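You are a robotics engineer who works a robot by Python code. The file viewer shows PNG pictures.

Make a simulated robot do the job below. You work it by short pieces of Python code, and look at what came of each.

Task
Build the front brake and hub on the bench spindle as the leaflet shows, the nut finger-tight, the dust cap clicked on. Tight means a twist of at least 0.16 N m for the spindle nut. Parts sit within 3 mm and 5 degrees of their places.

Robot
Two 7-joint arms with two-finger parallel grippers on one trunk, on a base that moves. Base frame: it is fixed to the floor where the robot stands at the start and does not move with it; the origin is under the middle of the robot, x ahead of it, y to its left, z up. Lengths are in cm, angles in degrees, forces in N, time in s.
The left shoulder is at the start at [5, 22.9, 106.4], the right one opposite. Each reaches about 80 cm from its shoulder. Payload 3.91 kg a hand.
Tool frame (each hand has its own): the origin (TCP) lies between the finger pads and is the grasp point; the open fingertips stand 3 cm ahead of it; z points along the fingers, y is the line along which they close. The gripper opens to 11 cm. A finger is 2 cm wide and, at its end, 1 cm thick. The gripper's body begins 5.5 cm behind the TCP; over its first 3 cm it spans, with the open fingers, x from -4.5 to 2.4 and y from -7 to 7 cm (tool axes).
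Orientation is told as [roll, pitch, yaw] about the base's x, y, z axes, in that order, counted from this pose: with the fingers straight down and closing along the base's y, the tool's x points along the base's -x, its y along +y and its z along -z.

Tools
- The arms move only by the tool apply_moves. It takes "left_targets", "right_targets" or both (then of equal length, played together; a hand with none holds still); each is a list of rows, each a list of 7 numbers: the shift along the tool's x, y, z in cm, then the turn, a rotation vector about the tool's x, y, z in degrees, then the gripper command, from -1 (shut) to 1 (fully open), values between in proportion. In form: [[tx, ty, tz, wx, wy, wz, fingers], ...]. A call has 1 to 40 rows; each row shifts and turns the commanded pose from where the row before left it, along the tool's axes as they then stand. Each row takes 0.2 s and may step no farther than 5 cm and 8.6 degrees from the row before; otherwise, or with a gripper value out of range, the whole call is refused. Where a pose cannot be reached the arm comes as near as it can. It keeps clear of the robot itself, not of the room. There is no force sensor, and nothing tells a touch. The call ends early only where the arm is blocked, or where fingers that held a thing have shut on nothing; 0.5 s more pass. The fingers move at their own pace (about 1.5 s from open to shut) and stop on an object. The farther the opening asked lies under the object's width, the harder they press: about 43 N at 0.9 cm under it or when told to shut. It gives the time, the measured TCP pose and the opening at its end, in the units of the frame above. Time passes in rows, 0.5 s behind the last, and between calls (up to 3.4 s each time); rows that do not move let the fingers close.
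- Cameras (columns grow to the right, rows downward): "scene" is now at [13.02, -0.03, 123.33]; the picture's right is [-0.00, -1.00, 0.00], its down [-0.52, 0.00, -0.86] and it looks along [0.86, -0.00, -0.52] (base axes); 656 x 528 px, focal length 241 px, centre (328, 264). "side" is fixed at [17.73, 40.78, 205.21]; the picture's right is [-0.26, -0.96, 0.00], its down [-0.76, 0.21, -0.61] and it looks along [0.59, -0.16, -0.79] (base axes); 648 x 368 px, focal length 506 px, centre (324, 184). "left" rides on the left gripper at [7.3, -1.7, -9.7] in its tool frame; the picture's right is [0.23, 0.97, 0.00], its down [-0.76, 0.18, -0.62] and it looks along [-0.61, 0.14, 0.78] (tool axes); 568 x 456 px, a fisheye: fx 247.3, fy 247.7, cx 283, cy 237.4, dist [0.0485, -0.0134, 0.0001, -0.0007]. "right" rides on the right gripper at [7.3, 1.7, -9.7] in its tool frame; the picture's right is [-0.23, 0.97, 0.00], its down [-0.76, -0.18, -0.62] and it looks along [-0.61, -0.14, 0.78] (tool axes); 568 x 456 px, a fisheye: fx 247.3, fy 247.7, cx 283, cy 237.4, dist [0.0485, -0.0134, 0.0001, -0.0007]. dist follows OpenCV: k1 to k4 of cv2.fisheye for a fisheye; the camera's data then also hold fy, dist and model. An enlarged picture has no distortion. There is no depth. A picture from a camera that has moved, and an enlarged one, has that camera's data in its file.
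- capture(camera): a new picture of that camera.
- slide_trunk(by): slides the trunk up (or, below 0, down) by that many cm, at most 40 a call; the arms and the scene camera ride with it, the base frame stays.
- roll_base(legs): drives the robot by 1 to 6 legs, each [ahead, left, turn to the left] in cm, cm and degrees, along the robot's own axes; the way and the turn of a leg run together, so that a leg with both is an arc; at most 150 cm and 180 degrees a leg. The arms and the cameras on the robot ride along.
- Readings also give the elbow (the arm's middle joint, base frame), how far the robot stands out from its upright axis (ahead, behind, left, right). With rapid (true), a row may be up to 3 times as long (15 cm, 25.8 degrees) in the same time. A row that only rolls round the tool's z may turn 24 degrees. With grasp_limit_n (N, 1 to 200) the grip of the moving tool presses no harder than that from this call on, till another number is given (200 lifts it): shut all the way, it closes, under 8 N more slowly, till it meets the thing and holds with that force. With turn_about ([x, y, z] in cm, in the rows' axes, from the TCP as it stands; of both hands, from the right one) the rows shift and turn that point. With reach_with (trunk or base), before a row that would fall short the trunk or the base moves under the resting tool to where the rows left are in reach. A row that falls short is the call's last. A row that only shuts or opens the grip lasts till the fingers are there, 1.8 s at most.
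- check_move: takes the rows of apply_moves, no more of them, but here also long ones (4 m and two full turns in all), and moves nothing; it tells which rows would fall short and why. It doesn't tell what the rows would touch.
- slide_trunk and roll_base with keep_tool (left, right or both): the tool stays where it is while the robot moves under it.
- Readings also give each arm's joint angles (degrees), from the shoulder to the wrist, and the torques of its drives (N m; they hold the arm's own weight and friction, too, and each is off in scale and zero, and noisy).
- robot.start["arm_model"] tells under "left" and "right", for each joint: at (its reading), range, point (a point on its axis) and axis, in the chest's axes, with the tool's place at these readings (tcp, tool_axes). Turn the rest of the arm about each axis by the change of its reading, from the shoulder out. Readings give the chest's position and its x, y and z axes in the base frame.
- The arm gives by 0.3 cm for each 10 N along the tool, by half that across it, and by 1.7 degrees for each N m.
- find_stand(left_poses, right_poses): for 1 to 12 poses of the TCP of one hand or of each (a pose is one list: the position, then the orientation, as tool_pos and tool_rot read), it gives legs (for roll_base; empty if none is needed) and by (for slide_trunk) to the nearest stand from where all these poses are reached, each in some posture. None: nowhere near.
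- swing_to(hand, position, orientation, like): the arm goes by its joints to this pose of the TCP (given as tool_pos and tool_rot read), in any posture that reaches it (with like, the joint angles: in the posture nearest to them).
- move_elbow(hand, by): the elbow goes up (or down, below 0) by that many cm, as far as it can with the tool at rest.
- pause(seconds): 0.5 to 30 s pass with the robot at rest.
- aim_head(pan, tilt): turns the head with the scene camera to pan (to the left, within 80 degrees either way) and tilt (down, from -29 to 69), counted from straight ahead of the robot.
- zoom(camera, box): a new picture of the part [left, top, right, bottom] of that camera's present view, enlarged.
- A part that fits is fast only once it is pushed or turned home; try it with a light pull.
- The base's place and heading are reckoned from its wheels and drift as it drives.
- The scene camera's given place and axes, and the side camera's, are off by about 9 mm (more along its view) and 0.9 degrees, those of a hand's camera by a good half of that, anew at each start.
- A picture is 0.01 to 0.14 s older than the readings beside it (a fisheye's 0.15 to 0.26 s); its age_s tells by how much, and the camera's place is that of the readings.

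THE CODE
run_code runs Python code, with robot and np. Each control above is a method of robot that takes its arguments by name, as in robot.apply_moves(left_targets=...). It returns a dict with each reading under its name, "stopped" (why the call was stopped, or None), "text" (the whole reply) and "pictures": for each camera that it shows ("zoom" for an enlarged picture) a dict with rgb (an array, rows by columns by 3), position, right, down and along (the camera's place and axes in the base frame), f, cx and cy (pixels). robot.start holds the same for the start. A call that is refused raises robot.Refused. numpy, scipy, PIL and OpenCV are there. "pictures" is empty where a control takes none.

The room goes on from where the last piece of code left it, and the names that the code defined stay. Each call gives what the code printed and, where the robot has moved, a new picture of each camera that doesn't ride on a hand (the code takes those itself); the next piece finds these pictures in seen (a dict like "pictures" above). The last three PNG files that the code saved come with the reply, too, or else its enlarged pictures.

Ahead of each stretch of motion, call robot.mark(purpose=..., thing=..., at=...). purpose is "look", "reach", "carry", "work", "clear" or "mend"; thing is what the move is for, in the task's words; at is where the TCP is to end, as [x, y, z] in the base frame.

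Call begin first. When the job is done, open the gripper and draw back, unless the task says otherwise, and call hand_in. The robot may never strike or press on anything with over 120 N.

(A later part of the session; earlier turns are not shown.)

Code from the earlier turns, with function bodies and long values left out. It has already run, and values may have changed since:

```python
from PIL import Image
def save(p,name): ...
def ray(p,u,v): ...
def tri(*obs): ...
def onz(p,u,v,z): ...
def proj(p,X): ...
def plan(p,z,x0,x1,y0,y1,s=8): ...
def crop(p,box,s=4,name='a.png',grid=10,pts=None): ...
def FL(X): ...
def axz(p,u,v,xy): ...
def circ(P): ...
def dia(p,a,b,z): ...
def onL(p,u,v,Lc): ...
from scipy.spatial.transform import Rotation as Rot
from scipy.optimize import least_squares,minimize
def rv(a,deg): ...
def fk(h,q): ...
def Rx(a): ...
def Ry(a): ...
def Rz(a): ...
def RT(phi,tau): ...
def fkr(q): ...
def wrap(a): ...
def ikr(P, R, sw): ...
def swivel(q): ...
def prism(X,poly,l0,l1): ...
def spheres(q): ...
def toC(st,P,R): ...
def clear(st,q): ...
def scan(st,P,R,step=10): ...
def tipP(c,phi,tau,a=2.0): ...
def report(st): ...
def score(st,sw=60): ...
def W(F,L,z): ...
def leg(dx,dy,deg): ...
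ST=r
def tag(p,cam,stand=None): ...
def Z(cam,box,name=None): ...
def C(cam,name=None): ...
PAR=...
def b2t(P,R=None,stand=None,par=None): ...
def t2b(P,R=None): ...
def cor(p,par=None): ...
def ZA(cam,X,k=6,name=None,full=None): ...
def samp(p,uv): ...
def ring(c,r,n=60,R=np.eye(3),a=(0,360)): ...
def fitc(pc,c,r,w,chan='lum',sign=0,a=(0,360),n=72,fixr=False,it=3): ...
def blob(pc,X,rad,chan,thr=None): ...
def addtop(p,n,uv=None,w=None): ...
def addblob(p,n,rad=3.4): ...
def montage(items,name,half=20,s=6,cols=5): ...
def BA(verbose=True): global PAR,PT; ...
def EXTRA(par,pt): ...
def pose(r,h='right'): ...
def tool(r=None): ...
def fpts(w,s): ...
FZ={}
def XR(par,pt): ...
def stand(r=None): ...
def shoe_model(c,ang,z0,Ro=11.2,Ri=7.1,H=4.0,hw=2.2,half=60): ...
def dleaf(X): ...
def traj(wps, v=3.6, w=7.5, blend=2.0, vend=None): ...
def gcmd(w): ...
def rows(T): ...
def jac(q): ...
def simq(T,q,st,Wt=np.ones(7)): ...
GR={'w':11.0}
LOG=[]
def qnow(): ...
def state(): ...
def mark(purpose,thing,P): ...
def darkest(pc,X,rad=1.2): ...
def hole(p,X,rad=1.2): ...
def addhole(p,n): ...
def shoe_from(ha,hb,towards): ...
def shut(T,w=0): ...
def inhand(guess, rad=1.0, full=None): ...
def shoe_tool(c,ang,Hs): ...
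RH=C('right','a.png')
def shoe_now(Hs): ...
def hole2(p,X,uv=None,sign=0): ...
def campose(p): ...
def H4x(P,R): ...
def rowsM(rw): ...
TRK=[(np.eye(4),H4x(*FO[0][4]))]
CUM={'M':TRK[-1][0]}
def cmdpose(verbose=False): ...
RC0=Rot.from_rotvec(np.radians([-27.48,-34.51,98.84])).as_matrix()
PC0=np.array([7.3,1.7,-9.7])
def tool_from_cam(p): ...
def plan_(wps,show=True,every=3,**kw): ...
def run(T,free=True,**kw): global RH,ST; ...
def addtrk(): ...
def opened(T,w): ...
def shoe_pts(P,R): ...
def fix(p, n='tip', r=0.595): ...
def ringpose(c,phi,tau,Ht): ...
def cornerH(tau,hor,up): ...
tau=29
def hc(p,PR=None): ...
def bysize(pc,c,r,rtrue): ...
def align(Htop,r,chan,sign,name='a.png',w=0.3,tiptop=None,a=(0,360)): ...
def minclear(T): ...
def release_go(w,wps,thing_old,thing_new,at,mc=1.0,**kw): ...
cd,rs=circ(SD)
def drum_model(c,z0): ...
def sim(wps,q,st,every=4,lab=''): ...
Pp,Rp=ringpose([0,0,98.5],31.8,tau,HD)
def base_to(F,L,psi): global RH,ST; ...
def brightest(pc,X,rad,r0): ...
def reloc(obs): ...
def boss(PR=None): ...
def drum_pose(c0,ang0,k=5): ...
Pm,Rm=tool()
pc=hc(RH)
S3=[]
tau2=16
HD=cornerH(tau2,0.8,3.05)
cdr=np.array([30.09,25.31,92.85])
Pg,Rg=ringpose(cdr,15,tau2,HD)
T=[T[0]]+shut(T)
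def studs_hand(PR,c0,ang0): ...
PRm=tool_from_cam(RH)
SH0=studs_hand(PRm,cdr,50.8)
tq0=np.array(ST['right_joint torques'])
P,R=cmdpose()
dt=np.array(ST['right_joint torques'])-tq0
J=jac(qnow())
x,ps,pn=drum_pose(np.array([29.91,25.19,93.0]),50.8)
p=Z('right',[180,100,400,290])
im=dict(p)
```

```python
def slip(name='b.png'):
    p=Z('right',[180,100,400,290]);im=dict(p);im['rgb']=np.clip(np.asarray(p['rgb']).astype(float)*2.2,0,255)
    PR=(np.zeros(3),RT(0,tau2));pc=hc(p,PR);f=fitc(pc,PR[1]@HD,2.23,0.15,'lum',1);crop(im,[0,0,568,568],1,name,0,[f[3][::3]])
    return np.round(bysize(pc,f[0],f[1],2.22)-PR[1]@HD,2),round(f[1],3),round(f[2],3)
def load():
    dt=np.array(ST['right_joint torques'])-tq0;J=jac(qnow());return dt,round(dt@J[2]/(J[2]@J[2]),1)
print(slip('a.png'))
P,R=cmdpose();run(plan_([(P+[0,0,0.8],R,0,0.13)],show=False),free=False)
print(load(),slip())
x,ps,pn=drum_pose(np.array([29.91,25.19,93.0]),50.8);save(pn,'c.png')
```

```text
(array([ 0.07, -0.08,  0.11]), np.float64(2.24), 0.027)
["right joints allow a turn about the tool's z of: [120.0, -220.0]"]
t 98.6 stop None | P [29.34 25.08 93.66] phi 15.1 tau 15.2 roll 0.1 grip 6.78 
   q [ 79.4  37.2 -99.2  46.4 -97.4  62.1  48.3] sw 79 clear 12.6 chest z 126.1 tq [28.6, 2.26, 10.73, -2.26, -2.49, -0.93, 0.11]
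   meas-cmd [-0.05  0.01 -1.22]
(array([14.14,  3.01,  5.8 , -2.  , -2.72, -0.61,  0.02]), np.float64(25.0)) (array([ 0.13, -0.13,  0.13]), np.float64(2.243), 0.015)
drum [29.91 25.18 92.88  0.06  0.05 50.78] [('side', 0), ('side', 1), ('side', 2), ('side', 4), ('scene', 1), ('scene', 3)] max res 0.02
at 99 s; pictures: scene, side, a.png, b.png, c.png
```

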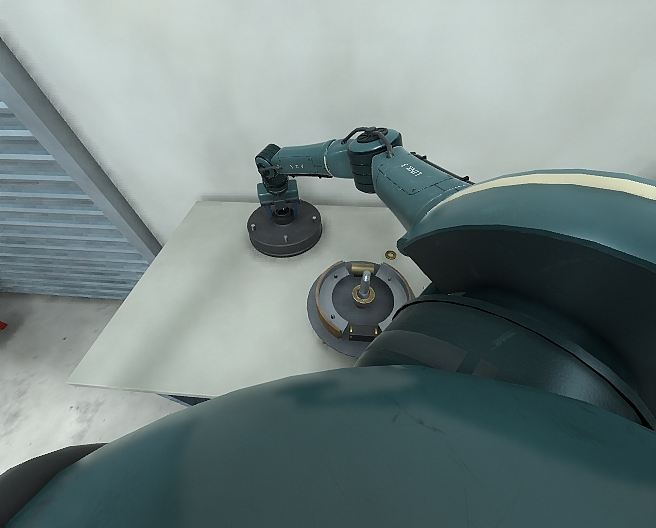

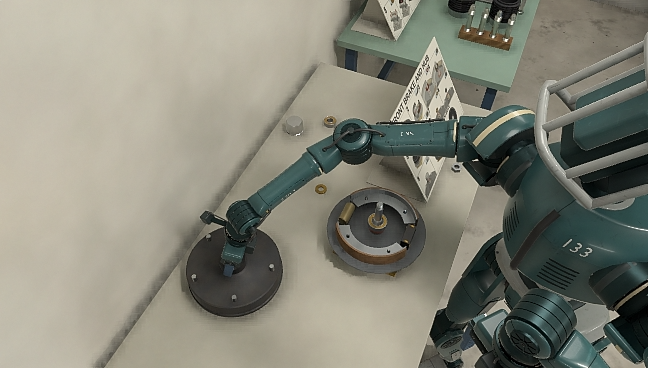

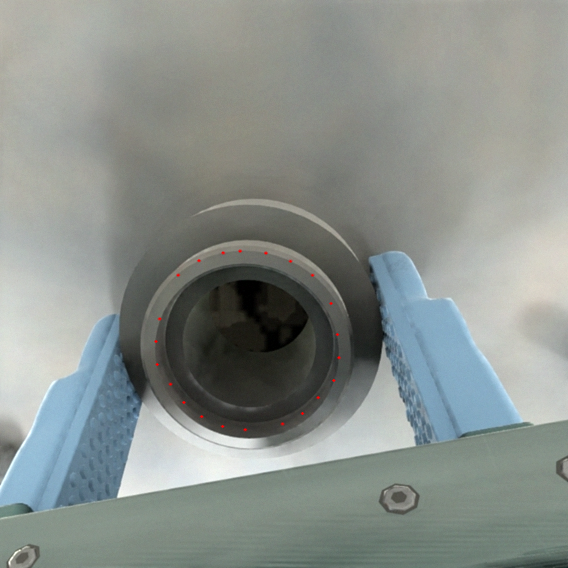

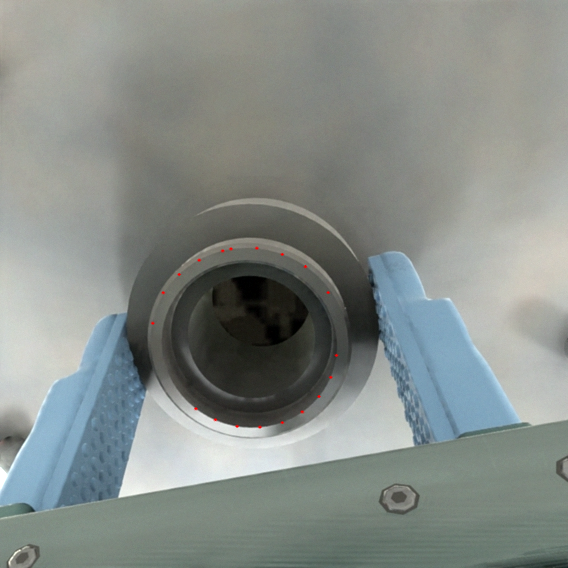

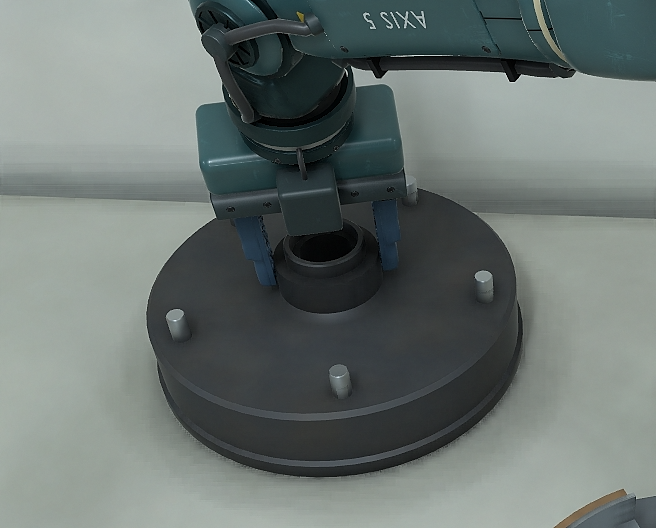

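```python
def boxpts(lo,hi,n=5,R=np.eye(3),c=np.zeros(3)):
    lo,hi=np.array(lo,float),np.array(hi,float);P=[]
    for ax in range(3):
        o=[a for a in range(3) if a!=ax]
        for u in(lo,hi):
            for v in(lo,hi):
                for t in np.linspace(lo[ax],hi[ax],max(2,int((hi[ax]-lo[ax])*n/2)+1)):
                    p=np.zeros(3);p[ax]=t;p[o[0]]=u[o[0]];p[o[1]]=v[o[1]];P.append(p)
    return np.array(P)@R.T+c
def handboxes(w,side=1):
    I=np.eye(3);z=np.zeros(3);B=[]
    for s in(1,-1):
        for z0,z1,t,hx in((1.1,3.03,1.0,1.0),(-4.2,1.1,1.6,1.0),(-5.6,-4.2,1.7,1.2)):
            a,b=sorted((s*w/2,s*(w/2+t)));B.append(('f%d'%s,[-hx,a,z0],[hx,b,z1],I,z))
    B+=[('rail',[-2.4,-5.8,-7.3],[2.4,5.8,-5.5],I,z),('body',[-2.4,-5.8,-10.3],[2.4,5.8,-7.3],I,z),('under',[-4.5,-1.6,-9.3],[-2.4,1.6,-6.3],I,z),('neck',[-3.7,-3.7,-23],[3.7,3.7,-10.3],I,z)]
    M=np.diag([1.,side,1]);Rc=M@RC0@np.diag([side,1.,1]);B.append(('cam',[-1.2,-1.2,-2.6],[1.2,1.2,-0.1],Rc,M@PC0));B.append(('brk',[3.5,min(0.3*side,2.4*side),-12.8],[8,max(0.3*side,2.4*side),-11],I,z))
    return B
P,R=tool();ims=[]
for cam in('side','scene'):
    p=ZA(cam,P-6*R[:,2],6);pc=cor(p);pts=[proj(pc,P+boxpts(lo,hi,4,Rb,cb)@R.T) for n,lo,hi,Rb,cb in handboxes(6.78) if n!='neck'];c=np.vstack(pts).mean(0)
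    p['rgb']=np.clip(np.asarray(p['rgb']).astype(float)*1.6,0,255);ims.append(crop(p,[c[0]-170,c[1]-170,c[0]+170,c[1]+170],2,None,0,pts)[:678,:678])
Image.fromarray(np.hstack(ims)).save('a.png')
```

```text
at 99 s; pictures: a.png
```

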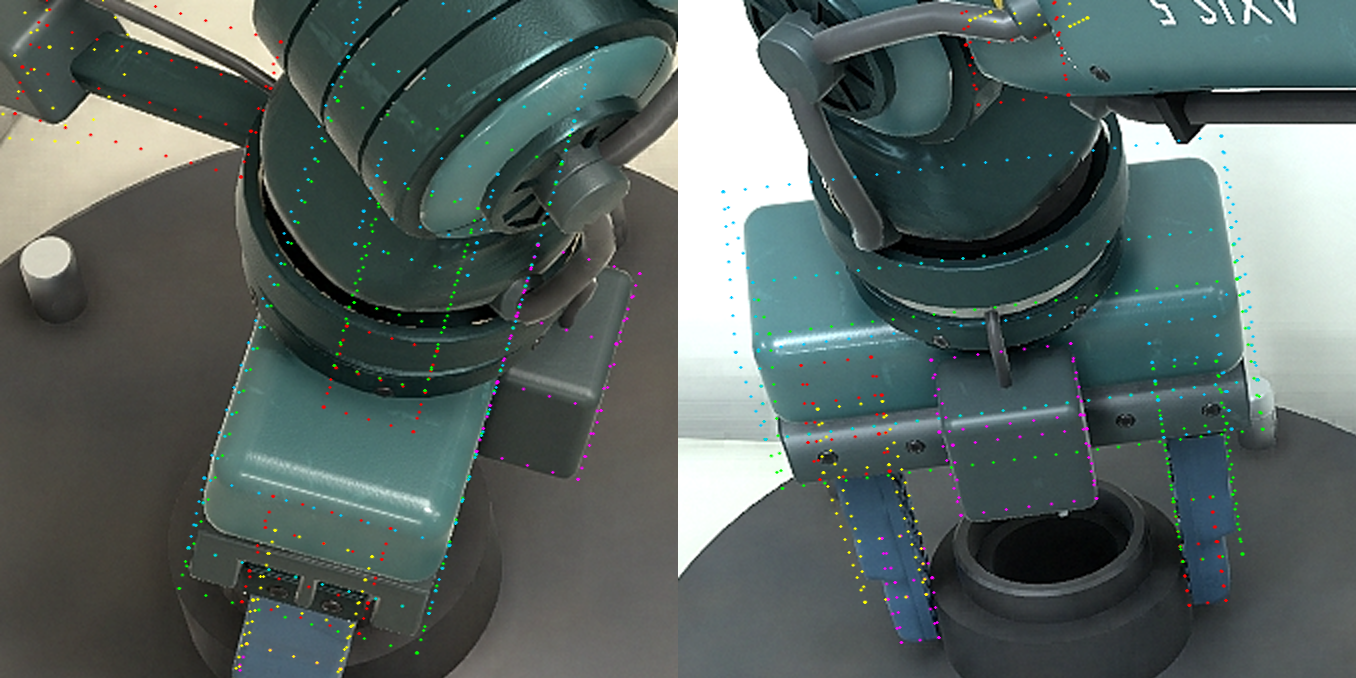

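```python
def hand_world(P,R,w,side):
    B=handboxes(w,side);pts=np.vstack([P+boxpts(lo,hi,4,Rb,cb)@R.T for n,lo,hi,Rb,cb in B]);return B,pts,P,R
def dist_to(hw,X):
    B,_,P,R=hw;Y=(X-P)@R;best=(99,'')
    for n,lo,hi,Rb,cb in B:
        Zp=(Y-cb)@Rb;d=np.linalg.norm(np.maximum(0,np.maximum(np.array(lo)-Zp,Zp-np.array(hi))),axis=1).min()
        best=min(best,(round(float(d),1),n))
    return best
def hands_gap(a,b): return min(dist_to(a,b[1])+('R',),dist_to(b,a[1])+('L',))
for dphi in(90,100,110):
  for tR in(0,10,16,25):
    row=[]
    for tL in(54,58,62,66):
        a=hand_world(*ringpose([0,0,3.2],0,tR,cornerH(tR,0.8,3.05)),6.8,1);b=hand_world(*ringpose([0,0,3.2],-dphi,tL,cornerH(tL,-0.1,3.05)),7.8,-1)
        hb=b[1][np.linalg.norm(b[1][:,:2],axis=1)>7]
        row.append((tL,hands_gap(a,b),round(hb[:,2].min(),1).item()))
    print(dphi,tR,row)
```

```text
90 0 [(54, (0.0, 'f-1', 'R'), 2.8), (58, (0.3, 'f-1', 'R'), 2.1), (62, (0.6, 'body', 'R'), 1.4), (66, (1.3, 'body', 'R'), 0.7)]
90 10 [(54, (0.0, 'f-1', 'R'), 2.8), (58, (0.3, 'f-1', 'R'), 2.1), (62, (0.7, 'body', 'R'), 1.4), (66, (1.3, 'f-1', 'R'), 0.7)]
90 16 [(54, (0.0, 'f-1', 'R'), 2.8), (58, (0.1, 'rail', 'L'), 2.1), (62, (0.8, 'f-1', 'R'), 1.4), (66, (1.3, 'f-1', 'R'), 0.7)]
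90 25 [(54, (0.0, 'f-1', 'R'), 2.8), (58, (0.0, 'rail', 'L'), 2.1), (62, (0.2, 'rail', 'L'), 1.4), (66, (0.8, 'rail', 'L'), 0.7)]
100 0 [(54, (0.0, 'f-1', 'R'), 2.8), (58, (0.1, 'f-1', 'R'), 2.1), (62, (0.5, 'cam', 'L'), 1.4), (66, (1.0, 'body', 'R'), 0.7)]
100 10 [(54, (0.0, 'f-1', 'R'), 2.8), (58, (0.3, 'f-1', 'R'), 2.1), (62, (0.9, 'f-1', 'R'), 1.4), (66, (1.4, 'f-1', 'R'), 0.7)]
100 16 [(54, (0.0, 'f-1', 'R'), 2.8), (58, (0.5, 'f-1', 'R'), 2.1), (62, (0.8, 'f1', 'L'), 1.4), (66, (1.0, 'f-1', 'R'), 0.7)]
100 25 [(54, (0.0, 'f-1', 'R'), 2.8), (58, (0.0, 'f-1', 'R'), 2.1), (62, (0.1, 'f-1', 'R'), 1.4), (66, (0.3, 'f-1', 'R'), 0.7)]
110 0 [(54, (0.0, 'cam', 'L'), 2.8), (58, (0.2, 'f-1', 'R'), 2.1), (62, (0.6, 'body', 'R'), 1.4), (66, (0.8, 'body', 'R'), 0.7)]
110 10 [(54, (0.0, 'f-1', 'R'), 2.8), (58, (0.6, 'f-1', 'R'), 2.1), (62, (0.7, 'f-1', 'R'), 1.4), (66, (0.7, 'f-1', 'R'), 0.7)]
110 16 [(54, (0.0, 'f-1', 'R'), 2.8), (58, (0.1, 'f1', 'L'), 2.1), (62, (0.2, 'f-1', 'R'), 1.4), (66, (0.4, 'f-1', 'R'), 0.7)]
110 25 [(54, (0.0, 'f-1', 'R'), 2.8), (58, (0.0, 'f-1', 'R'), 2.1), (62, (0.0, 'f-1', 'R'), 1.4), (66, (0.0, 'f-1', 'R'), 0.7)]
at 99 s; pictures: none, as the robot has not moved
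```

```python
def longrows(h,wps):
    P,R=b2t(*pose(ST,h));o=[]
    for a,b,w in wps:
        o.append([float(x) for x in np.r_[R.T@(a-P),np.degrees(Rot.from_matrix(R.T@b).as_rotvec())]]+[gcmd(w)]);P,R=a,b
    return o
st=stand();cc=np.array([st[0],st[1],0])+Rz(st[2])@[42,0,112];psi=st[2]
PR_,RR_=ringpose(cc,psi+10,10,cornerH(10,0.8,3.05));PL_,RL_=ringpose(cc,psi-85,64,cornerH(64,-0.1,3.05))
PL0,RL0=b2t(*pose(ST,'left'));ud=Rz(psi-85)@[1,0,0]
for back in(6,3,2,1,0,-1,-3):
    lw=[(PL_-12*ud+[0,0,10],RT(psi-130,30),7.8),(PL_-12*ud,RL_,7.8),(PL_-back*ud,RL_,7.8)];rw=[(tool()[0]+[0,0,10],tool()[1],6.8),(PR_,RR_,6.8),(PR_,RR_,6.8)]
    print(back,hands_gap(hand_world(PR_,RR_,6.8,1),hand_world(PL_-back*ud,RL_,7.8,-1)),robot.check_move(left_targets=longrows('left',lw),right_targets=longrows('right',rw))['text'])
```

```text
6 (2.3, 'f-1', 'R') every row is in reach
3 (2.0, 'f-1', 'R') every row is in reach
2 (2.0, 'f-1', 'R') every row is in reach
1 (1.9, 'f-1', 'R') every row is in reach
0 (1.1, 'f-1', 'R') every row is in reach
-1 (0.1, 'f-1', 'R') every row is in reach
-3 (0.0, 'body', 'L') every row is in reach
at 99 s; pictures: scene, side
```

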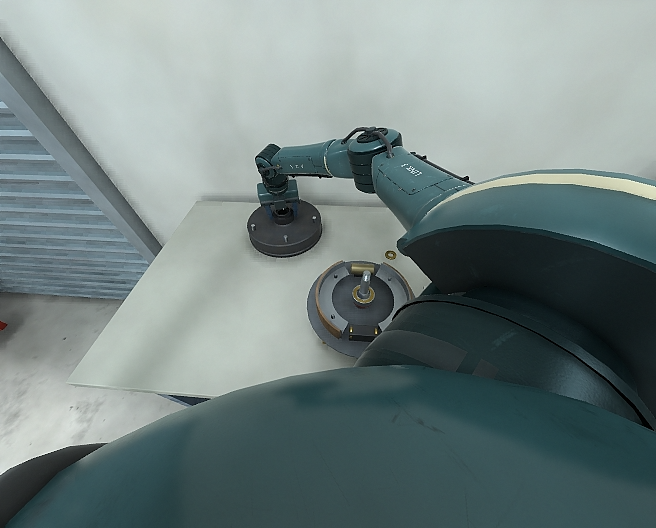

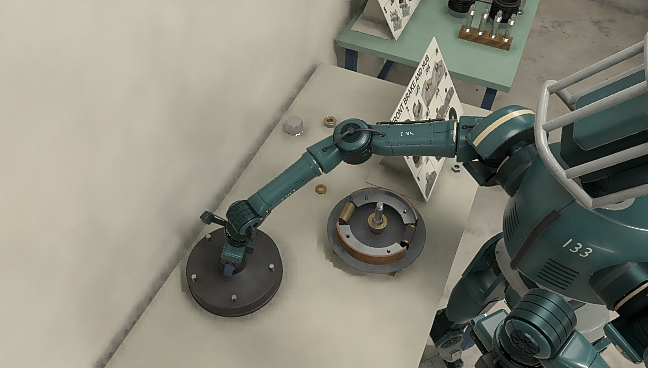

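```python
# own-weight model of the right arm from the empty-handed stops
def gbasis(q,h='right'):
    P,R,pts,axs=fk(h,q);B=[]
    for X,n in((pts[3],3),(pts[5],4),(P,7),(P+10*R[:,0],7)):
        B.append([np.cross(axs[i],X-pts[i])[2]/100 if i<n else 0 for i in range(7)])
    return np.c_[np.array(B).T,np.eye(7)]
free_=[LOG[i][3] for i in(0,1,5,6,10,11,13,15,16,20,21,23)]+[robot.start]
A=np.vstack([gbasis(s['right_joint angles']) for s in free_]);b=np.concatenate([s['right_joint torques'] for s in free_]);GM=np.linalg.lstsq(A,b,rcond=None)[0];print(GM,(A@GM-b).reshape(-1,7).std(0))
def force(s=None,h='right'):
    s=s or ST;q=s[h+'_joint angles'];g=GM.copy()
    if h=='left': g[4:]=GL
    dt=np.array(s[h+'_joint torques'])-gbasis(q,h)@g;P,R,pts,axs=fk(h,q);J=np.vstack([np.cross(axs,P+2*R[:,2]-pts).T/100,axs.T]);w=1/np.array([.5,.5,.4,.3,.15,.15,.06])
    x=np.linalg.lstsq(np.vstack([J.T*w[:,None],np.c_[np.zeros((3,3)),np.eye(3)/0.4]]),np.r_[dt*w,0,0,0],rcond=None)[0];M=Rz(stand()[2]);return np.round(M@x[:3],1),np.round(M@x[3:],2)
GL=np.mean([np.array(s['left_joint torques'])-gbasis(s['left_joint angles'],'left')[:,:4]@GM[:4] for s in free_],0);print(GL)
print([force(LOG[i][3]) for i in(-3,-2,-1)])
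P,R=cmdpose();mark('mend','brake drum',np.array([0,28.5,94]))
run(plan_([(P+[-0.3,0,-0.45],R,0,0.4),(P+[-4,0.4,-0.5],Rz(2.8)@R,0,0.6)],show=False),free=False,grasp_limit_n=90);print(force())
x,ps,pn=drum_pose(np.array([26.3,25.5,92.9]),53);save(pn,'c.png');slip('a.png');
```

```text
[19.38 10.47  3.74  0.61  1.35 -0.41  1.77 -0.33 -0.35 -0.01  0.07] [0.35 0.32 0.26 0.24 0.12 0.13 0.04]
[ 1.67 -1.29  0.84 -1.22  0.09 -0.12 -0.08]
[(array([-0.9,  1.5, -0.9]), array([0.11, 0.34, 0.03])), (array([ 3.6,  2.3, 20.4]), array([-0.3 , -0.4 ,  0.03])), (array([ 0.4, -0.6, 24.7]), array([-0.38, -0.66, -0.16]))]
["right joints allow a turn about the tool's z of: [110.0, -230.0]"]
t 100.9 stop None | P [26.37 25.28 93.92] phi 16.8 tau 16.6 roll 0.1 grip 6.78 
   q [  80.7   41.7 -100.9   59.8 -102.2   61.9   57. ] sw 78 clear 11.4 chest z 126.0 tq [18.63, -4.49, 10.27, 2.45, 1.88, -0.45, -0.18]
   meas-cmd [ 0.91 -0.24 -0.42]
(array([-8.4,  2.6, 11.6]), array([0.17, 1.32, 0.38]))
drum [27.2  25.36 92.91 -0.19  0.06 50.54] [('side', 0), ('side', 1), ('side', 2), ('side', 3), ('side', 4), ('scene', 1), ('scene', 3)] max res 0.72
at 101 s; pictures: scene, side, c.png, a.png
```

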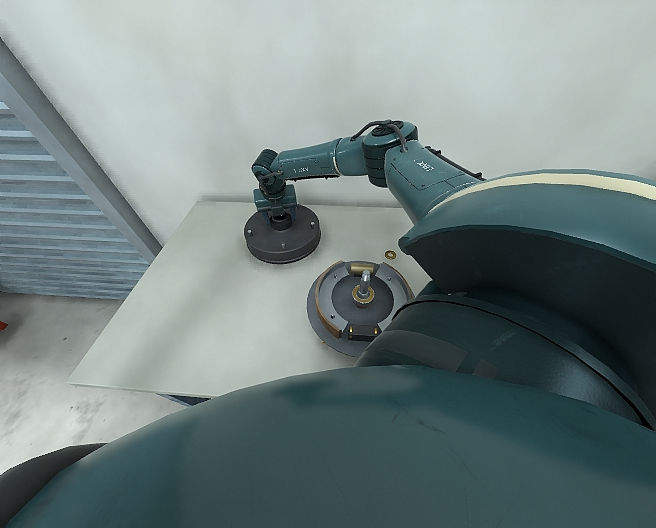

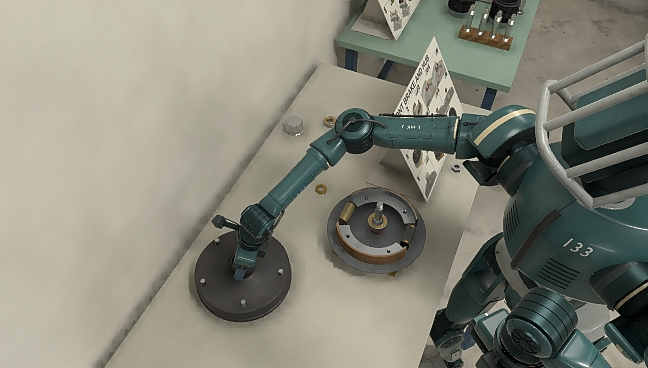

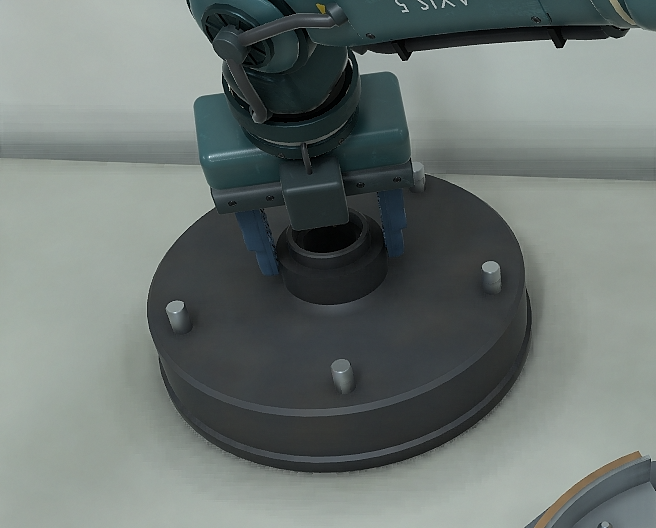

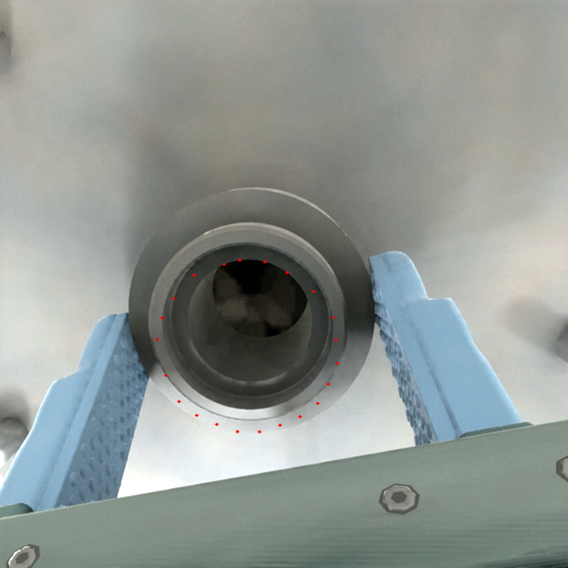

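```python
def force(s=None,h='right',pm=0.08):
    s=s or ST;q=s[h+'_joint angles'];g=GM.copy()
    if h=='left': g[4:]=GL
    dt=np.array(s[h+'_joint torques'])-gbasis(q,h)@g;P,R,pts,axs=fk(h,q);J=np.vstack([np.cross(axs,P+2*R[:,2]-pts).T/100,axs.T]);w=1/np.array([.6,.6,.5,.4,.3,.3,.1])
    x=np.linalg.lstsq(np.vstack([J.T*w[:,None],np.c_[np.zeros((3,3)),np.diag([1/pm,1/pm,1/0.4])]]),np.r_[dt*w,0,0,0],rcond=None)[0];M=Rz(stand()[2]);return np.round(M@x[:3],1),np.round(M@x[3:],2),np.round(dt-J.T@x,1)
print(force(),force(LOG[-2][3]))
cdr=np.array([27.2+0.15,25.36+0.1,92.85]);HK=cornerH(tau2,-1.0,3.0);Pg,Rg=ringpose(cdr,8,tau2,HK)
GR['w']=8.0;T=plan_([(Pg,Rg,8.0,1.0)],show=False);run([T[0]]+shut(T),free=False,grasp_limit_n=200);print(force())
Pm,Rm=ringpose([14,27,92.85],16,tau2,HK)
run(plan_([(Pm,Rm,0,1.0)],every=30),free=False);print(force())
Pt,Rt=tool();x,ps,pn=drum_pose(Pt+Rt@HK,56);save(pn,'c.png');slip('a.png');
```

```text
(array([-11.1,   2. ,  12. ]), array([0.02, 0.05, 0.17]), array([-0.2,  0. ,  0.5, -0.9,  1. , -0. , -0.1])) (array([ 1.6, -0.7, 24.2]), array([-0.02, -0.02,  0.  ]), array([-0.3, -0.2,  0.4,  0.3, -0.7,  0.2,  0. ]))
["right joints allow a turn about the tool's z of: [110.0, -230.0]"]
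t 103.9 stop None | P [28.43 25.52 92.86] phi 8.5 tau 15.9 roll 0.2 grip 6.47 
   q [ 78.6  35.5 -99.7  46.3 -99.5  62.7  57.3] sw 78 clear 12.9 chest z 126.0 tq [13.49, -0.8, 5.03, -0.56, 0.34, 0.18, 0.18]
   meas-cmd [-0.02 -0.05 -0.09]
(array([-2.7,  0.1, -1.1]), array([ 0.  ,  0.01, -0.14]), array([ 0.1, -0.4, -0.1, -0.5,  0.4,  0.1, -0. ]))
0 [28.43 25.61 93.03] [  79.   36. -100.   46. -100.   63.   58.] sw 78 clear 12.9 err 0.0
16 [15.05 27.3  93.03] [  81.   42. -104.   82. -111.   66.   81.] sw 79 clear 11.5 err 0.0
rows 16 min clear 11.5 max err 0.0
["right joints allow a turn about the tool's z of: [90.0, -250.0]"]
t 107.3 stop None | P [15.84 27.14 92.99] phi 15.3 tau 16.7 roll 0.7 grip 6.46 
   q [  82.2   41.8 -105.2   80.8 -110.5   66.1   81.3] sw 78 clear 11.8 chest z 126.0 tq [11.04, -4.45, 7.4, 3.94, 3.21, -1.09, 0.19]
   meas-cmd [ 0.81 -0.13 -0.04]
(array([-13.3,   1.2,   0.5]), array([ 0.02,  0.07, -0.21]), array([ 0.3,  0.8,  0.2, -0.8,  1.3, -0.5, -0.1]))
drum [14.83 26.74 92.66 -3.22  4.02 54.51] [('side', 0), ('side', 1), ('side', 2), ('side', 4), ('scene', 0), ('scene', 1), ('scene', 3)] max res 0.38
at 107 s; pictures: scene, side, c.png, a.png
```

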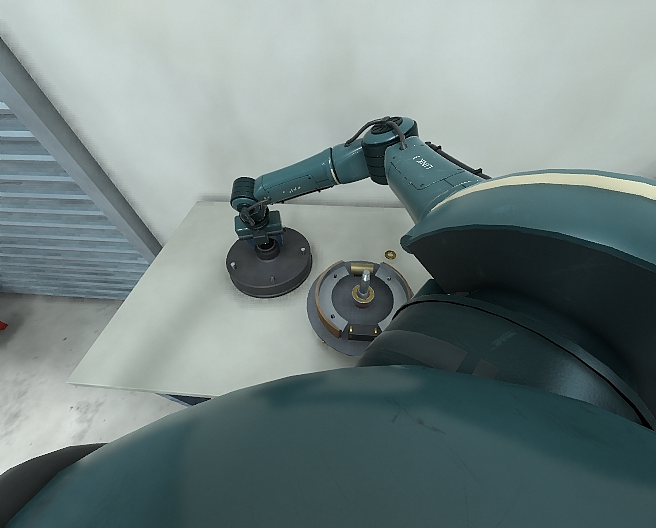

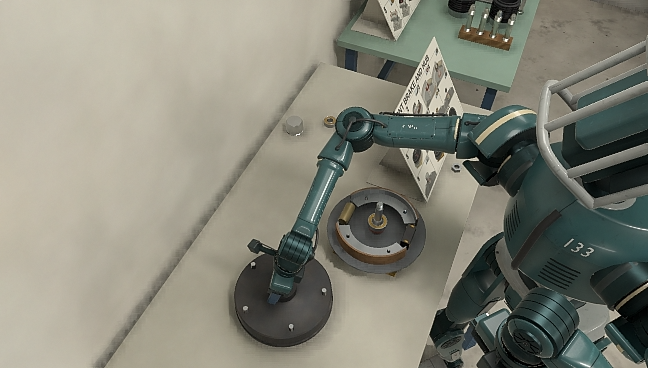

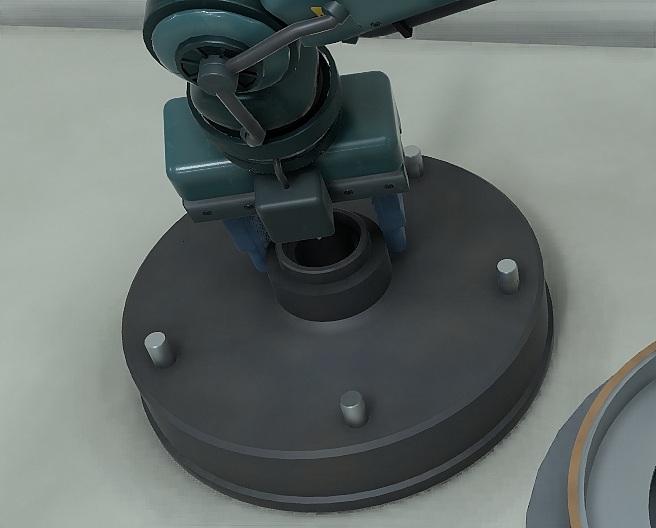

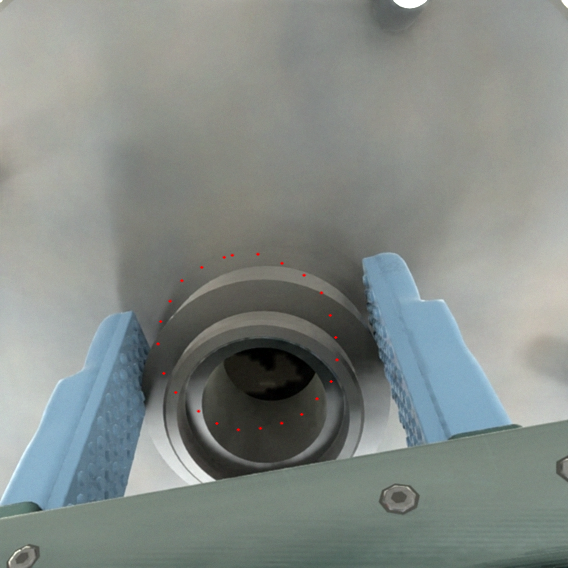

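```python
def drum_pose(c0,ang0,k=5,flat=False,cams=('side','scene'),name=None):
    c0=np.array(c0,float);pcs=[cor(ZA(c_,c0-[0,0,2],4.4 if c_=='side' else k)) for c_ in cams];x=np.r_[c0,0,0,ang0]
    model=lambda x,i:x[:3]+Rot.from_rotvec(np.radians([x[3],x[4],0])).as_matrix()@Rz(x[5]+72*i)@[10.24,0,-1.93]
    for rad in(1.3,0.35):
        O_=[]
        for pc in pcs:
            for i in range(5):
                X=model(x,i);uv=proj(pc,X)[0]
                if not(12<uv[0]<pc['rgb'].shape[1]-12 and 10<uv[1]<pc['rgb'].shape[0]-10): continue
                best=None
                for X0 in (X,brightest(pc,X,rad,0.55)):
                    try: f=fitc(pc,X0,0.54,0.25,'lum',-1,it=4)
                    except Exception: continue
                    lum=np.nanmean(samp(pc,proj(pc,ring(f[0],0.3,12))))
                    if abs(f[1]-0.545)<0.035 and f[2]<0.018 and lum>75 and (best is None or f[2]<best[2]): best=f
                if best: O_.append((pc,i,proj(pc,best[0])[0]))
        def res(x):
            r=[]
            for pc,i,uv in O_: o,d=ray(pc,*uv);v=model(x,i)-o;r+=list(v-d*(v@d))
            return np.array(r+[(x[2]-c0[2])*(10 if flat else 0.01),x[3]*(1 if flat else 0.003),x[4]*(1 if flat else 0.003)])
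        x=least_squares(res,x,loss='soft_l1',f_scale=0.02).x
    print('drum',x,[(o[0]['cam'],o[1]) for o in O_],'max res %.2f'%np.abs(res(x)).max())
    if name:
        ims=[crop(pc,[0,0,648,pc['rgb'].shape[0]],1,None,0,[proj(pc,np.array([model(x,i) for i in range(5)]+[x[:3]]))]) for pc in pcs];Image.fromarray(np.vstack(ims)).save(name)
    return x
x0=drum_pose([14.7,26.8,92.86],54.5,flat=True)
P,R=cmdpose();run(plan_([(P+[0,0,0.6],R,0,0.2)],show=False),free=False);print(force())
x1=drum_pose(x0[:3],x0[5],flat=True,name='c.png');print(x1-x0);slip('a.png');
```

```text
drum [14.76 26.71 92.86 -0.    0.   56.18] [('side', 0), ('side', 1), ('side', 2), ('side', 4), ('scene', 1), ('scene', 2), ('scene', 3), ('scene', 4)] max res 0.08
["right joints allow a turn about the tool's z of: [90.0, -250.0]"]
t 108.5 stop None | P [15.82 27.13 93.15] phi 15.5 tau 16.3 roll 0.8 grip 6.41 
   q [  82.4   41.9 -105.2   81.4 -110.5   66.4   81.5] sw 78 clear 11.9 chest z 125.9 tq [14.02, -3.83, 9.67, 2.36, 1.97, -0.73, 0.07]
   meas-cmd [ 0.68 -0.17 -0.45]
(array([-9.5,  1.6,  5.7]), array([ 0.  ,  0.06, -0.1 ]), array([-0.3,  0.2,  0.9, -1. ,  1.1, -0.1, -0.1]))
drum [14.47 26.69 92.86 -0.    0.   56.18] [('side', 0), ('side', 1), ('side', 2), ('side', 4), ('scene', 1), ('scene', 2), ('scene', 3)] max res 0.11
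[-0.28 -0.02  0.   -0.    0.    0.  ]
at 109 s; pictures: scene, side, c.png, a.png
```

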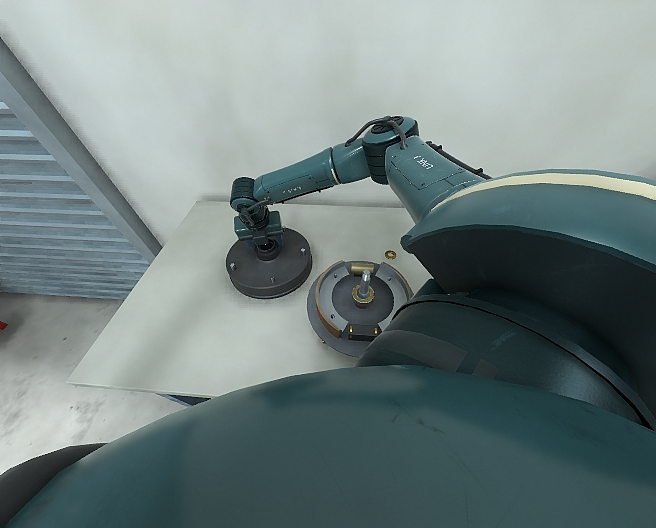

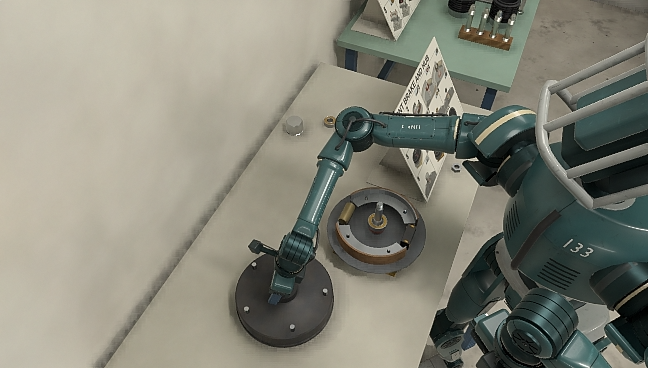

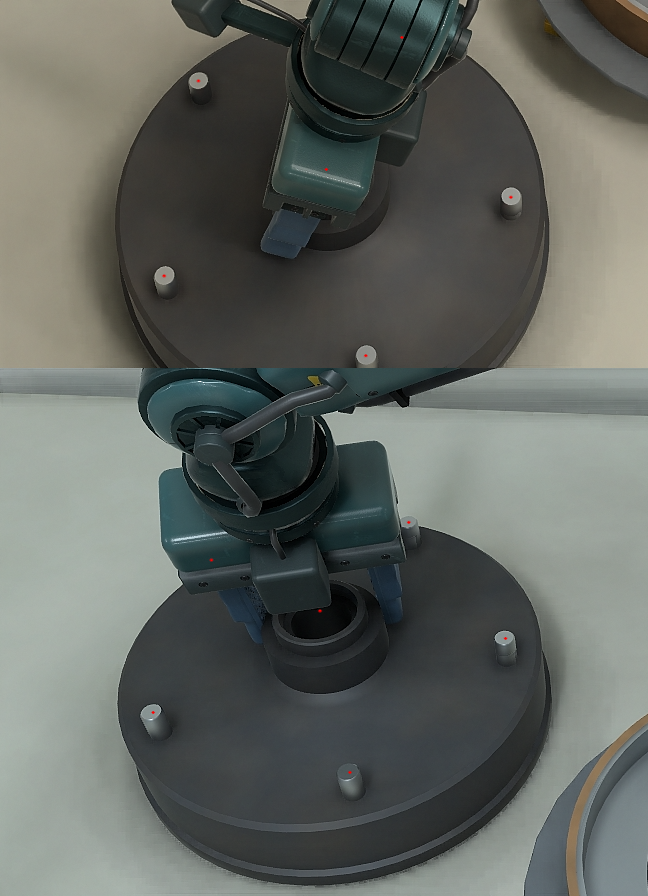

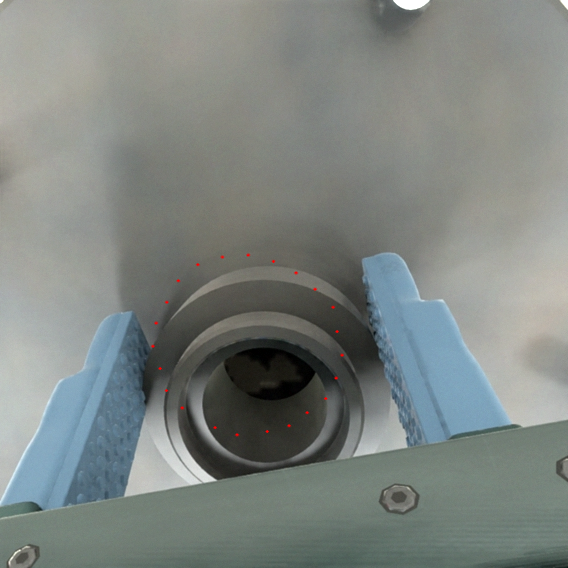

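```python
Pm,Rm=ringpose([-0.6,29,92.9],34.3,tau2,HK);P,R=cmdpose()
run(plan_([(P+[-1,0.2,-0.5],Rz(1.2)@R,0,0.6),(Pm,Rm,0,1.0)],every=30),free=False);print(force())
Pt,Rt=tool();c0=Pt+Rt@HK;c0[2]=92.86
x1=drum_pose(c0,72,flat=True,name='c.png');slip('a.png');print(stand())
```

```text
0 [15.05 27.3  93.63] [  83.   42. -105.   83. -110.   67.   82.] sw 78 clear 11.8 err 0.0
18 [ 0.3  29.61 93.08] [  82.   36. -107.  102. -118.   70.   90.] sw 81 clear 13.8 err 0.0
rows 18 min clear 11.8 max err 0.0
["right joints allow a turn about the tool's z of: [90.0, -270.0]"]
t 112.6 stop None | P [ 1.49 29.49 93.06] phi 33.5 tau 16.8 roll 1.0 grip 6.42 
   q [  81.8   36.1 -106.9  100.9 -119.1   70.2   89.7] sw 81 clear 13.7 chest z 126.2 tq [9.52, -6.01, 7.9, 4.46, 2.79, -3.38, 0.04]
   meas-cmd [ 1.16 -0.17  0.02]
(array([-13.9,   5.5,  -3.8]), array([-0.01,  0.09, -0.07]), array([ 0.6,  1.2,  0.3, -0.8,  1.5, -0.8, -0.1]))
drum [ 0.53 28.62 92.86 -0.    0.   68.89] [('side', 0), ('side', 1), ('side', 2), ('side', 4), ('scene', 1), ('scene', 2), ('scene', 3)] max res 0.17
(np.float64(-42.304730979592584), np.float64(3.046739499067498), np.float64(49.563587000258494), np.float64(126.25))
at 113 s; pictures: scene, side, c.png, a.png
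```

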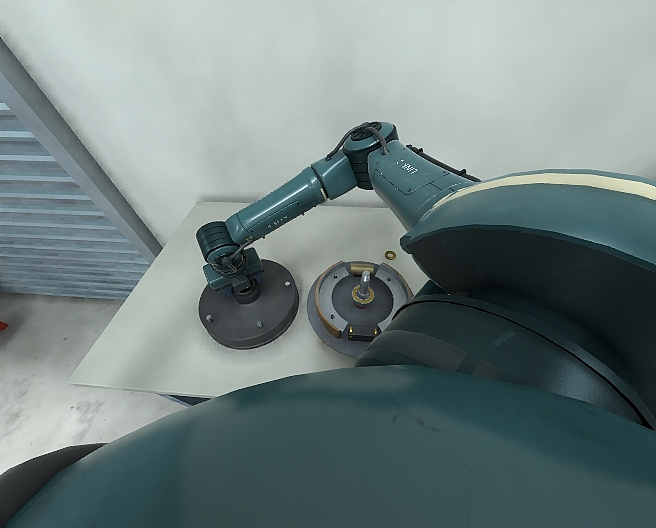

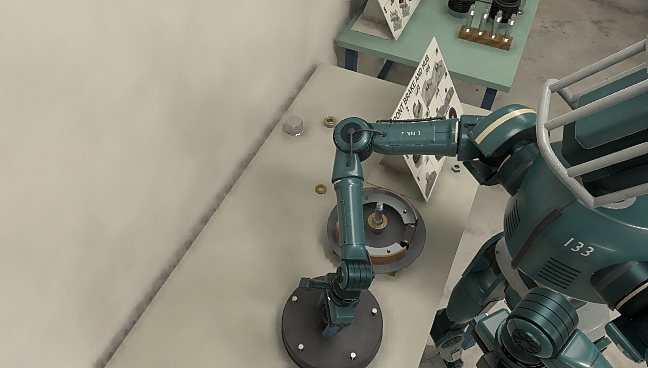

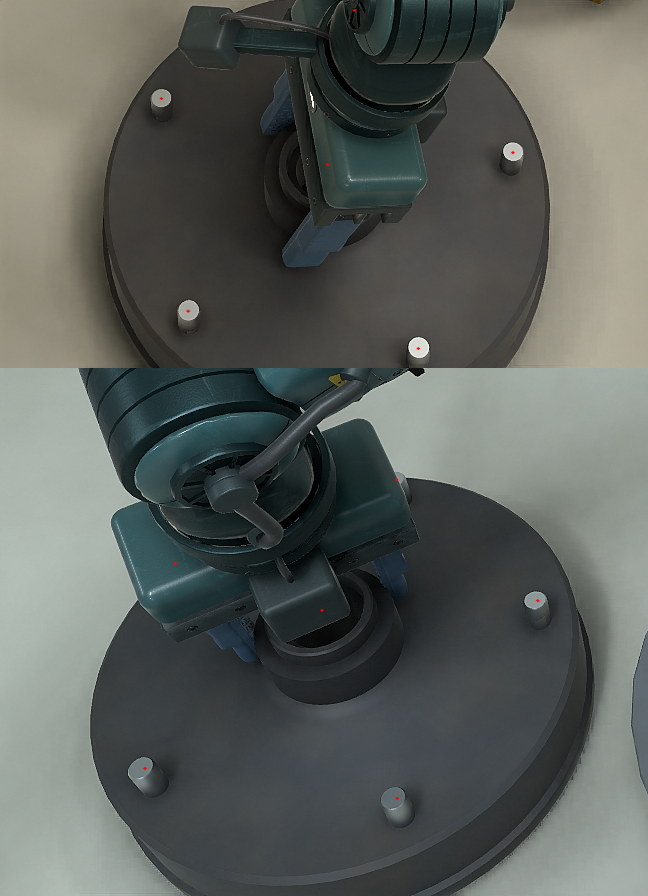

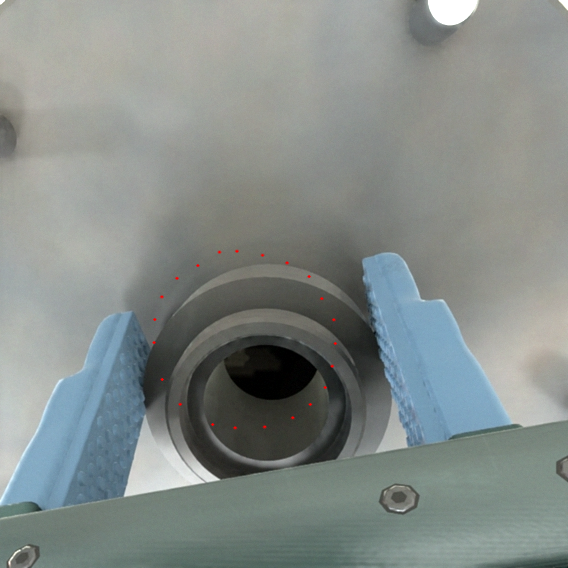

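```python
MM=np.diag([1.,-1,1])
def mst(st): return (st[0],-st[1],-st[2],st[3])
def simL(T,st=None):
    st=st or stand();return simq([(MM@a,MM@b@MM,w) for a,b,w in T],np.array(ST['left_joint angles']),mst(st))
LH=C('left','c.png');RC0L=MM@RC0@np.diag([-1.,1,1]);PC0L=MM@PC0
cp,cR=campose(LH);print(np.degrees(Rot.from_matrix(pose(ST,'left')[1].T@cR@RC0L.T).as_rotvec()))
# left commanded pose: mean of the readings at this stand
Ls=[pose(l[3],'left') for l in LOG[-9:]];LC={'M':H4x(np.mean([a for a,b in Ls],0),Rot.from_matrix([b for a,b in Ls]).mean().as_matrix()),'w':11.0}
def cmdL(): return b2t(LC['M'][:3,3],LC['M'][:3,:3])
PL0,RL0=cmdL();print(PL0)
cdr=np.array([0.53,28.62,92.85]);tauL=64;HL=cornerH(tauL,-0.1,3.0);HD=cornerH(tau2,0.6,3.05)
PgR,RgR=ringpose(cdr+[0.08,0.08,0],81,tau2,HD);PgL,RgL=ringpose(cdr,-15,tauL,HL);ud=Rz(-15)@[1,0,0]
print(hands_gap(hand_world(PgR,RgR,6.8,1),hand_world(PgL,RgL,8.2,-1)))
TL=traj([(PL0,RL0,11),(PgL-14*ud+[0,0,9],RgL,8.4),(PgL-6.5*ud+[0,0,1.8],RgL,8.4,2),(PgL-1.5*ud+[0,0,0.3],RgL,8.4,1),(PgL,RgL,8.2,1),(PgL+[0,0,19.5],RgL,0)]);S=simL(TL)
for i in range(0,len(TL),3): print(TL[i][0],np.round(S[i][0]),'sw %.0f err %.1f'%(swivel(S[i][0]),S[i][1]),'elbow',MM@(Rz(-stand()[2])@fkr(S[i][0])[2]+[stand()[0],-stand()[1],stand()[3]]))
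sim([(PgR,RgR),(PgR+[0,0,19.5],RgR),(PgR+[0,0,6],RgR)],qnow(),stand(),0,'right')
row=[]
for s in (1,-1):
    p=ZA('left',PL0+RL0@[0,s*5.8,1.5],5);FZ['left',s]=p;uv=proj(cor(p),PL0+fpts(11,s)@RL0.T);row.append(crop(p,[100,80,500,400],1.5,None,20,pts=[uv]))
Image.fromarray(np.hstack(row)).save('a.png')
```

```text
[-0.05  0.01  0.14]
[-31.    43.25 130.77]
(1.2, 'f-1', 'R')
[-31.    43.25 130.77] [ 113.   42.  -73.  104.  -64.  115. -109.] sw 97 err 0.0 elbow [-56.58  51.15 136.15]
[-29.17  42.05 127.34] [108.  43. -75. 105. -62. 106. -98.] sw 97 err 0.0 elbow [-56.89  51.76 134.1 ]
[-26.4   40.23 122.15] [100.  46. -77. 110. -62.  90. -82.] sw 97 err 0.0 elbow [-58.01  52.42 130.66]
[-23.62  38.4  116.96] [ 91.  50. -79. 115. -66.  72. -67.] sw 96 err 0.0 elbow [-59.48  52.61 127.12]
[-20.85  36.58 111.76] [ 82.  51. -83. 119. -75.  51. -50.] sw 94 err 0.0 elbow [-60.51  52.41 123.72]
[-18.07  34.76 106.57] [ 74.  50. -89. 122. -98.  31. -21.] sw 93 err 0.0 elbow [-60.14  51.95 120.2 ]
[-15.22  32.97 101.44] [  51.   43.  -79.  120. -139.   28.   17.] sw 106 err 0.0 elbow [-59.4   48.84 111.4 ]
[-11.29  31.79  97.23] [  45.   34.  -78.  110. -146.   26.   19.] sw 113 err 0.0 elbow [-55.96  46.5  107.55]
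[-7.45 30.76 93.77] [  44.   26.  -80.   99. -148.   22.   17.] sw 116 err 0.0 elbow [-52.22  44.71 105.81]
[-4.71 30.02 92.86] [  45.   20.  -80.   92. -147.   21.   17.] sw 117 err 0.0 elbow [-49.5   43.69 105.45]
[-2.07 29.32 92.46] [  46.   15.  -81.   86. -146.   20.   16.] sw 118 err 0.0 elbow [-46.86  42.74 105.52]
[ -1.6   29.19 101.08] [  53.   17.  -78.   97. -143.   32.   20.] sw 117 err 0.0 elbow [-45.95  44.89 108.47]
[ -1.6   29.19 110.66] [  63.   17.  -73.  104. -135.   42.   23.] sw 115 err 0.0 elbow [-44.33  46.97 112.88]
right rows 19 clear 12.3 err 0.0 margins [67. 59. 36. 33. 45. 43. 82.] end [  91.   46. -109.  109. -105.   60.   36.]
at 113 s; pictures: c.png, a.png
```

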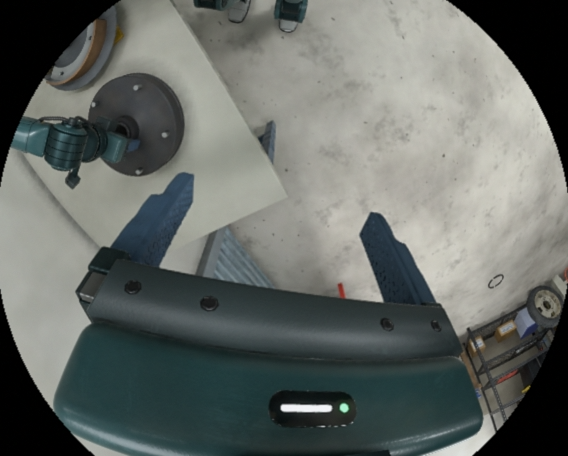

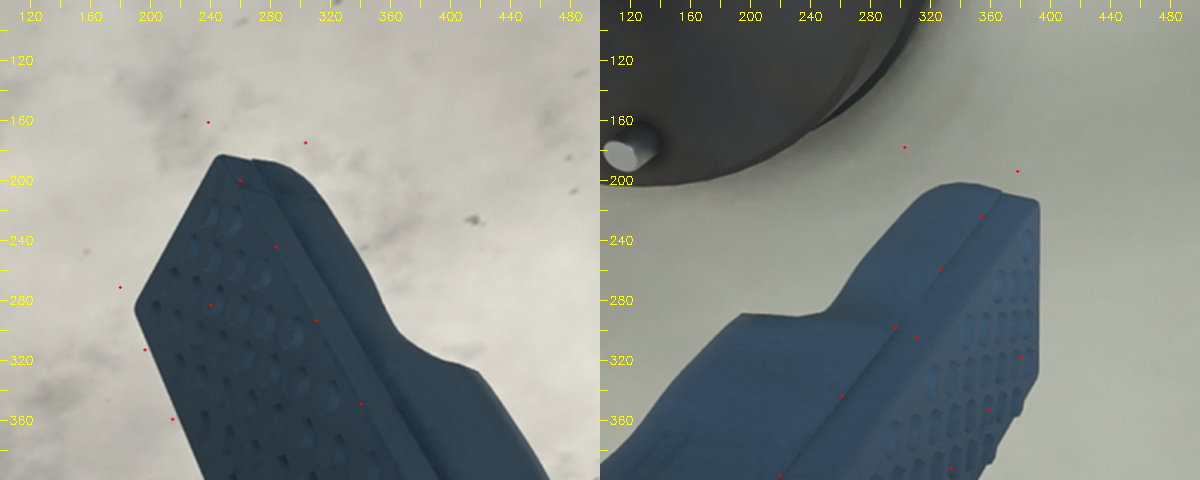

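```python
def hcL(p,PR=None,e=None):
    P,R=PR or cmdL();e=PAR['left'] if e is None else e;Rc=R@RC0L;q=dict(p);Rr=Rc@Rot.from_rotvec(np.radians(e[3:])).as_matrix()
    q.update(position=P+R@PC0L+Rc@e[:3],right=Rr[:,0],down=Rr[:,1],along=Rr[:,2]);return q
f=PAR['fing'];LO=[(FZ['left',sy],uv,PL0+RL0@[sx*f[0],sy*(5.5+f[1]),f[2]],0.03) for sy,sx,uv in((1,1,(245.7,182.7)),(1,-1,(189,286)),(-1,1,(393,213.3)),(-1,-1,(392.7,332)))]
for i in(0,1,2,3):
    X=cdr+Rz(68.89+72*i)@[10.24,0,-1.93];p=ZA('left',X,5,full=LH);pc=hcL(p);ff=fitc(pc,brightest(pc,X,1.5,0.55),0.55,0.25,'lum',-1);print(ff[0]-X,ff[1:3])
    if ff[2]<0.03: LO.append((p,proj(pc,ff[0])[0],X,0.15))
def res(e):
    r=list(e/[.4,.4,.6,.4,.4,.4])
    for p,uv,X,sg in LO: o,d=ray(hcL(p,None,e),*uv);v=X-o;r+=list((v-d*(v@d))/sg)
    return r
s=least_squares(res,np.zeros(6));PAR['left']=s.x;print(s.x,np.abs(s.fun).max())
def run2(TR,TL,free=True,**kw):
    global ST,RH,LH
    n=max(len(TR),len(TL));TR=TR+[TR[-1]]*(n-len(TR));TL=TL+[TL[-1]]*(n-len(TL));rr,rl=rows(TR),rows(TL);assert n<=41
    ST=robot.apply_moves(right_targets=rr,left_targets=rl,**kw);GR['w']=TR[-1][2];LC['w']=TL[-1][2];RH=C('right');LH=C('left')
    CUM['M']=CUM['M']@rowsM(rr);LC['M']=LC['M']@rowsM(rl)
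    if ST['stopped']: TRK.clear();free=True;LC['M']=H4x(*pose(ST,'left'))
    if free: addtrk()
    state2()
def state2():
    state();cp,cR=campose(LH);Pl=(b2t(cp-cR@RC0L.T@PC0L)+b2t(pose(ST,'left')[0]))/2
    print('   R meas-cmd',(tool()[0]+tool_from_cam(RH)[0])/2-cmdpose()[0],'F',force()[0],'| L meas-cmd',Pl-cmdL()[0],'F',force(h='left')[0],'grip',ST['left_grip_width'],'\n   qL',ST['left_joint angles'],ST['left_joint torques'])
P,R=cmdpose()
TR=traj([(P,R,0),(P+[1,-0.2,0],R,8.4,0.5),(PgR+[0,0,0.5],Rz(-15)@RgR,8.4),(PgR,RgR,8.2,0.5)],w=5)
TL=traj([(PL0,RL0,11),(PgL-14*ud+[0,0,9],RgL,8.4),(PgL-6.5*ud+[0,0,2.0],RgL,8.4,2),(PgL-3.5*ud+[0,0,1.3],RgL,8.4,1.5)])
mark('mend','brake drum',PgL);run2(TR,TL)
save(RH,'a.png');save(LH,'b.png');ZA('side',cdr,4,'c.png');
```

```text
[0.92 0.54 0.  ] (np.float64(0.5615210910308948), 0.01272623287448632)
[0.74 0.58 0.  ] (np.float64(0.5437183778330987), 0.009515458684604128)
[0.61 0.56 0.  ] (np.float64(0.5447705871971809), 0.007732195163397015)
[0.69 0.41 0.  ] (np.float64(0.5708578215277567), 0.034761641037189706)
[-0.1   0.02 -0.23  0.78  0.4   0.15] 1.9619565657384852
t 118.2 stop None | P [ 0.54 28.19 93.1 ] phi 81.0 tau 16.1 roll 0.1 grip 8.33 
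   q [  85.3   43.4 -111.5  104.5 -110.8   53.8   37.6] sw 77 clear 12.2 chest z 126.0 tq [11.75, -0.51, 6.65, -0.2, -0.35, -0.3, 0.03]
   R meas-cmd [-0.05  0.01  0.06] F [ 0.4  1.2 -1.2] | L meas-cmd [-0.13 -0.15  0.14] F [-6.6 -1.   4.1] grip 8.5 
   qL [45.8, 21.1, -80.8, 94.0, -147.5, 21.7, 17.9] [10.88, -2.49, 5.29, 4.18, -0.09, -1.03, -0.08]
at 118 s; pictures: scene, side, a.png, b.png, c.png
```

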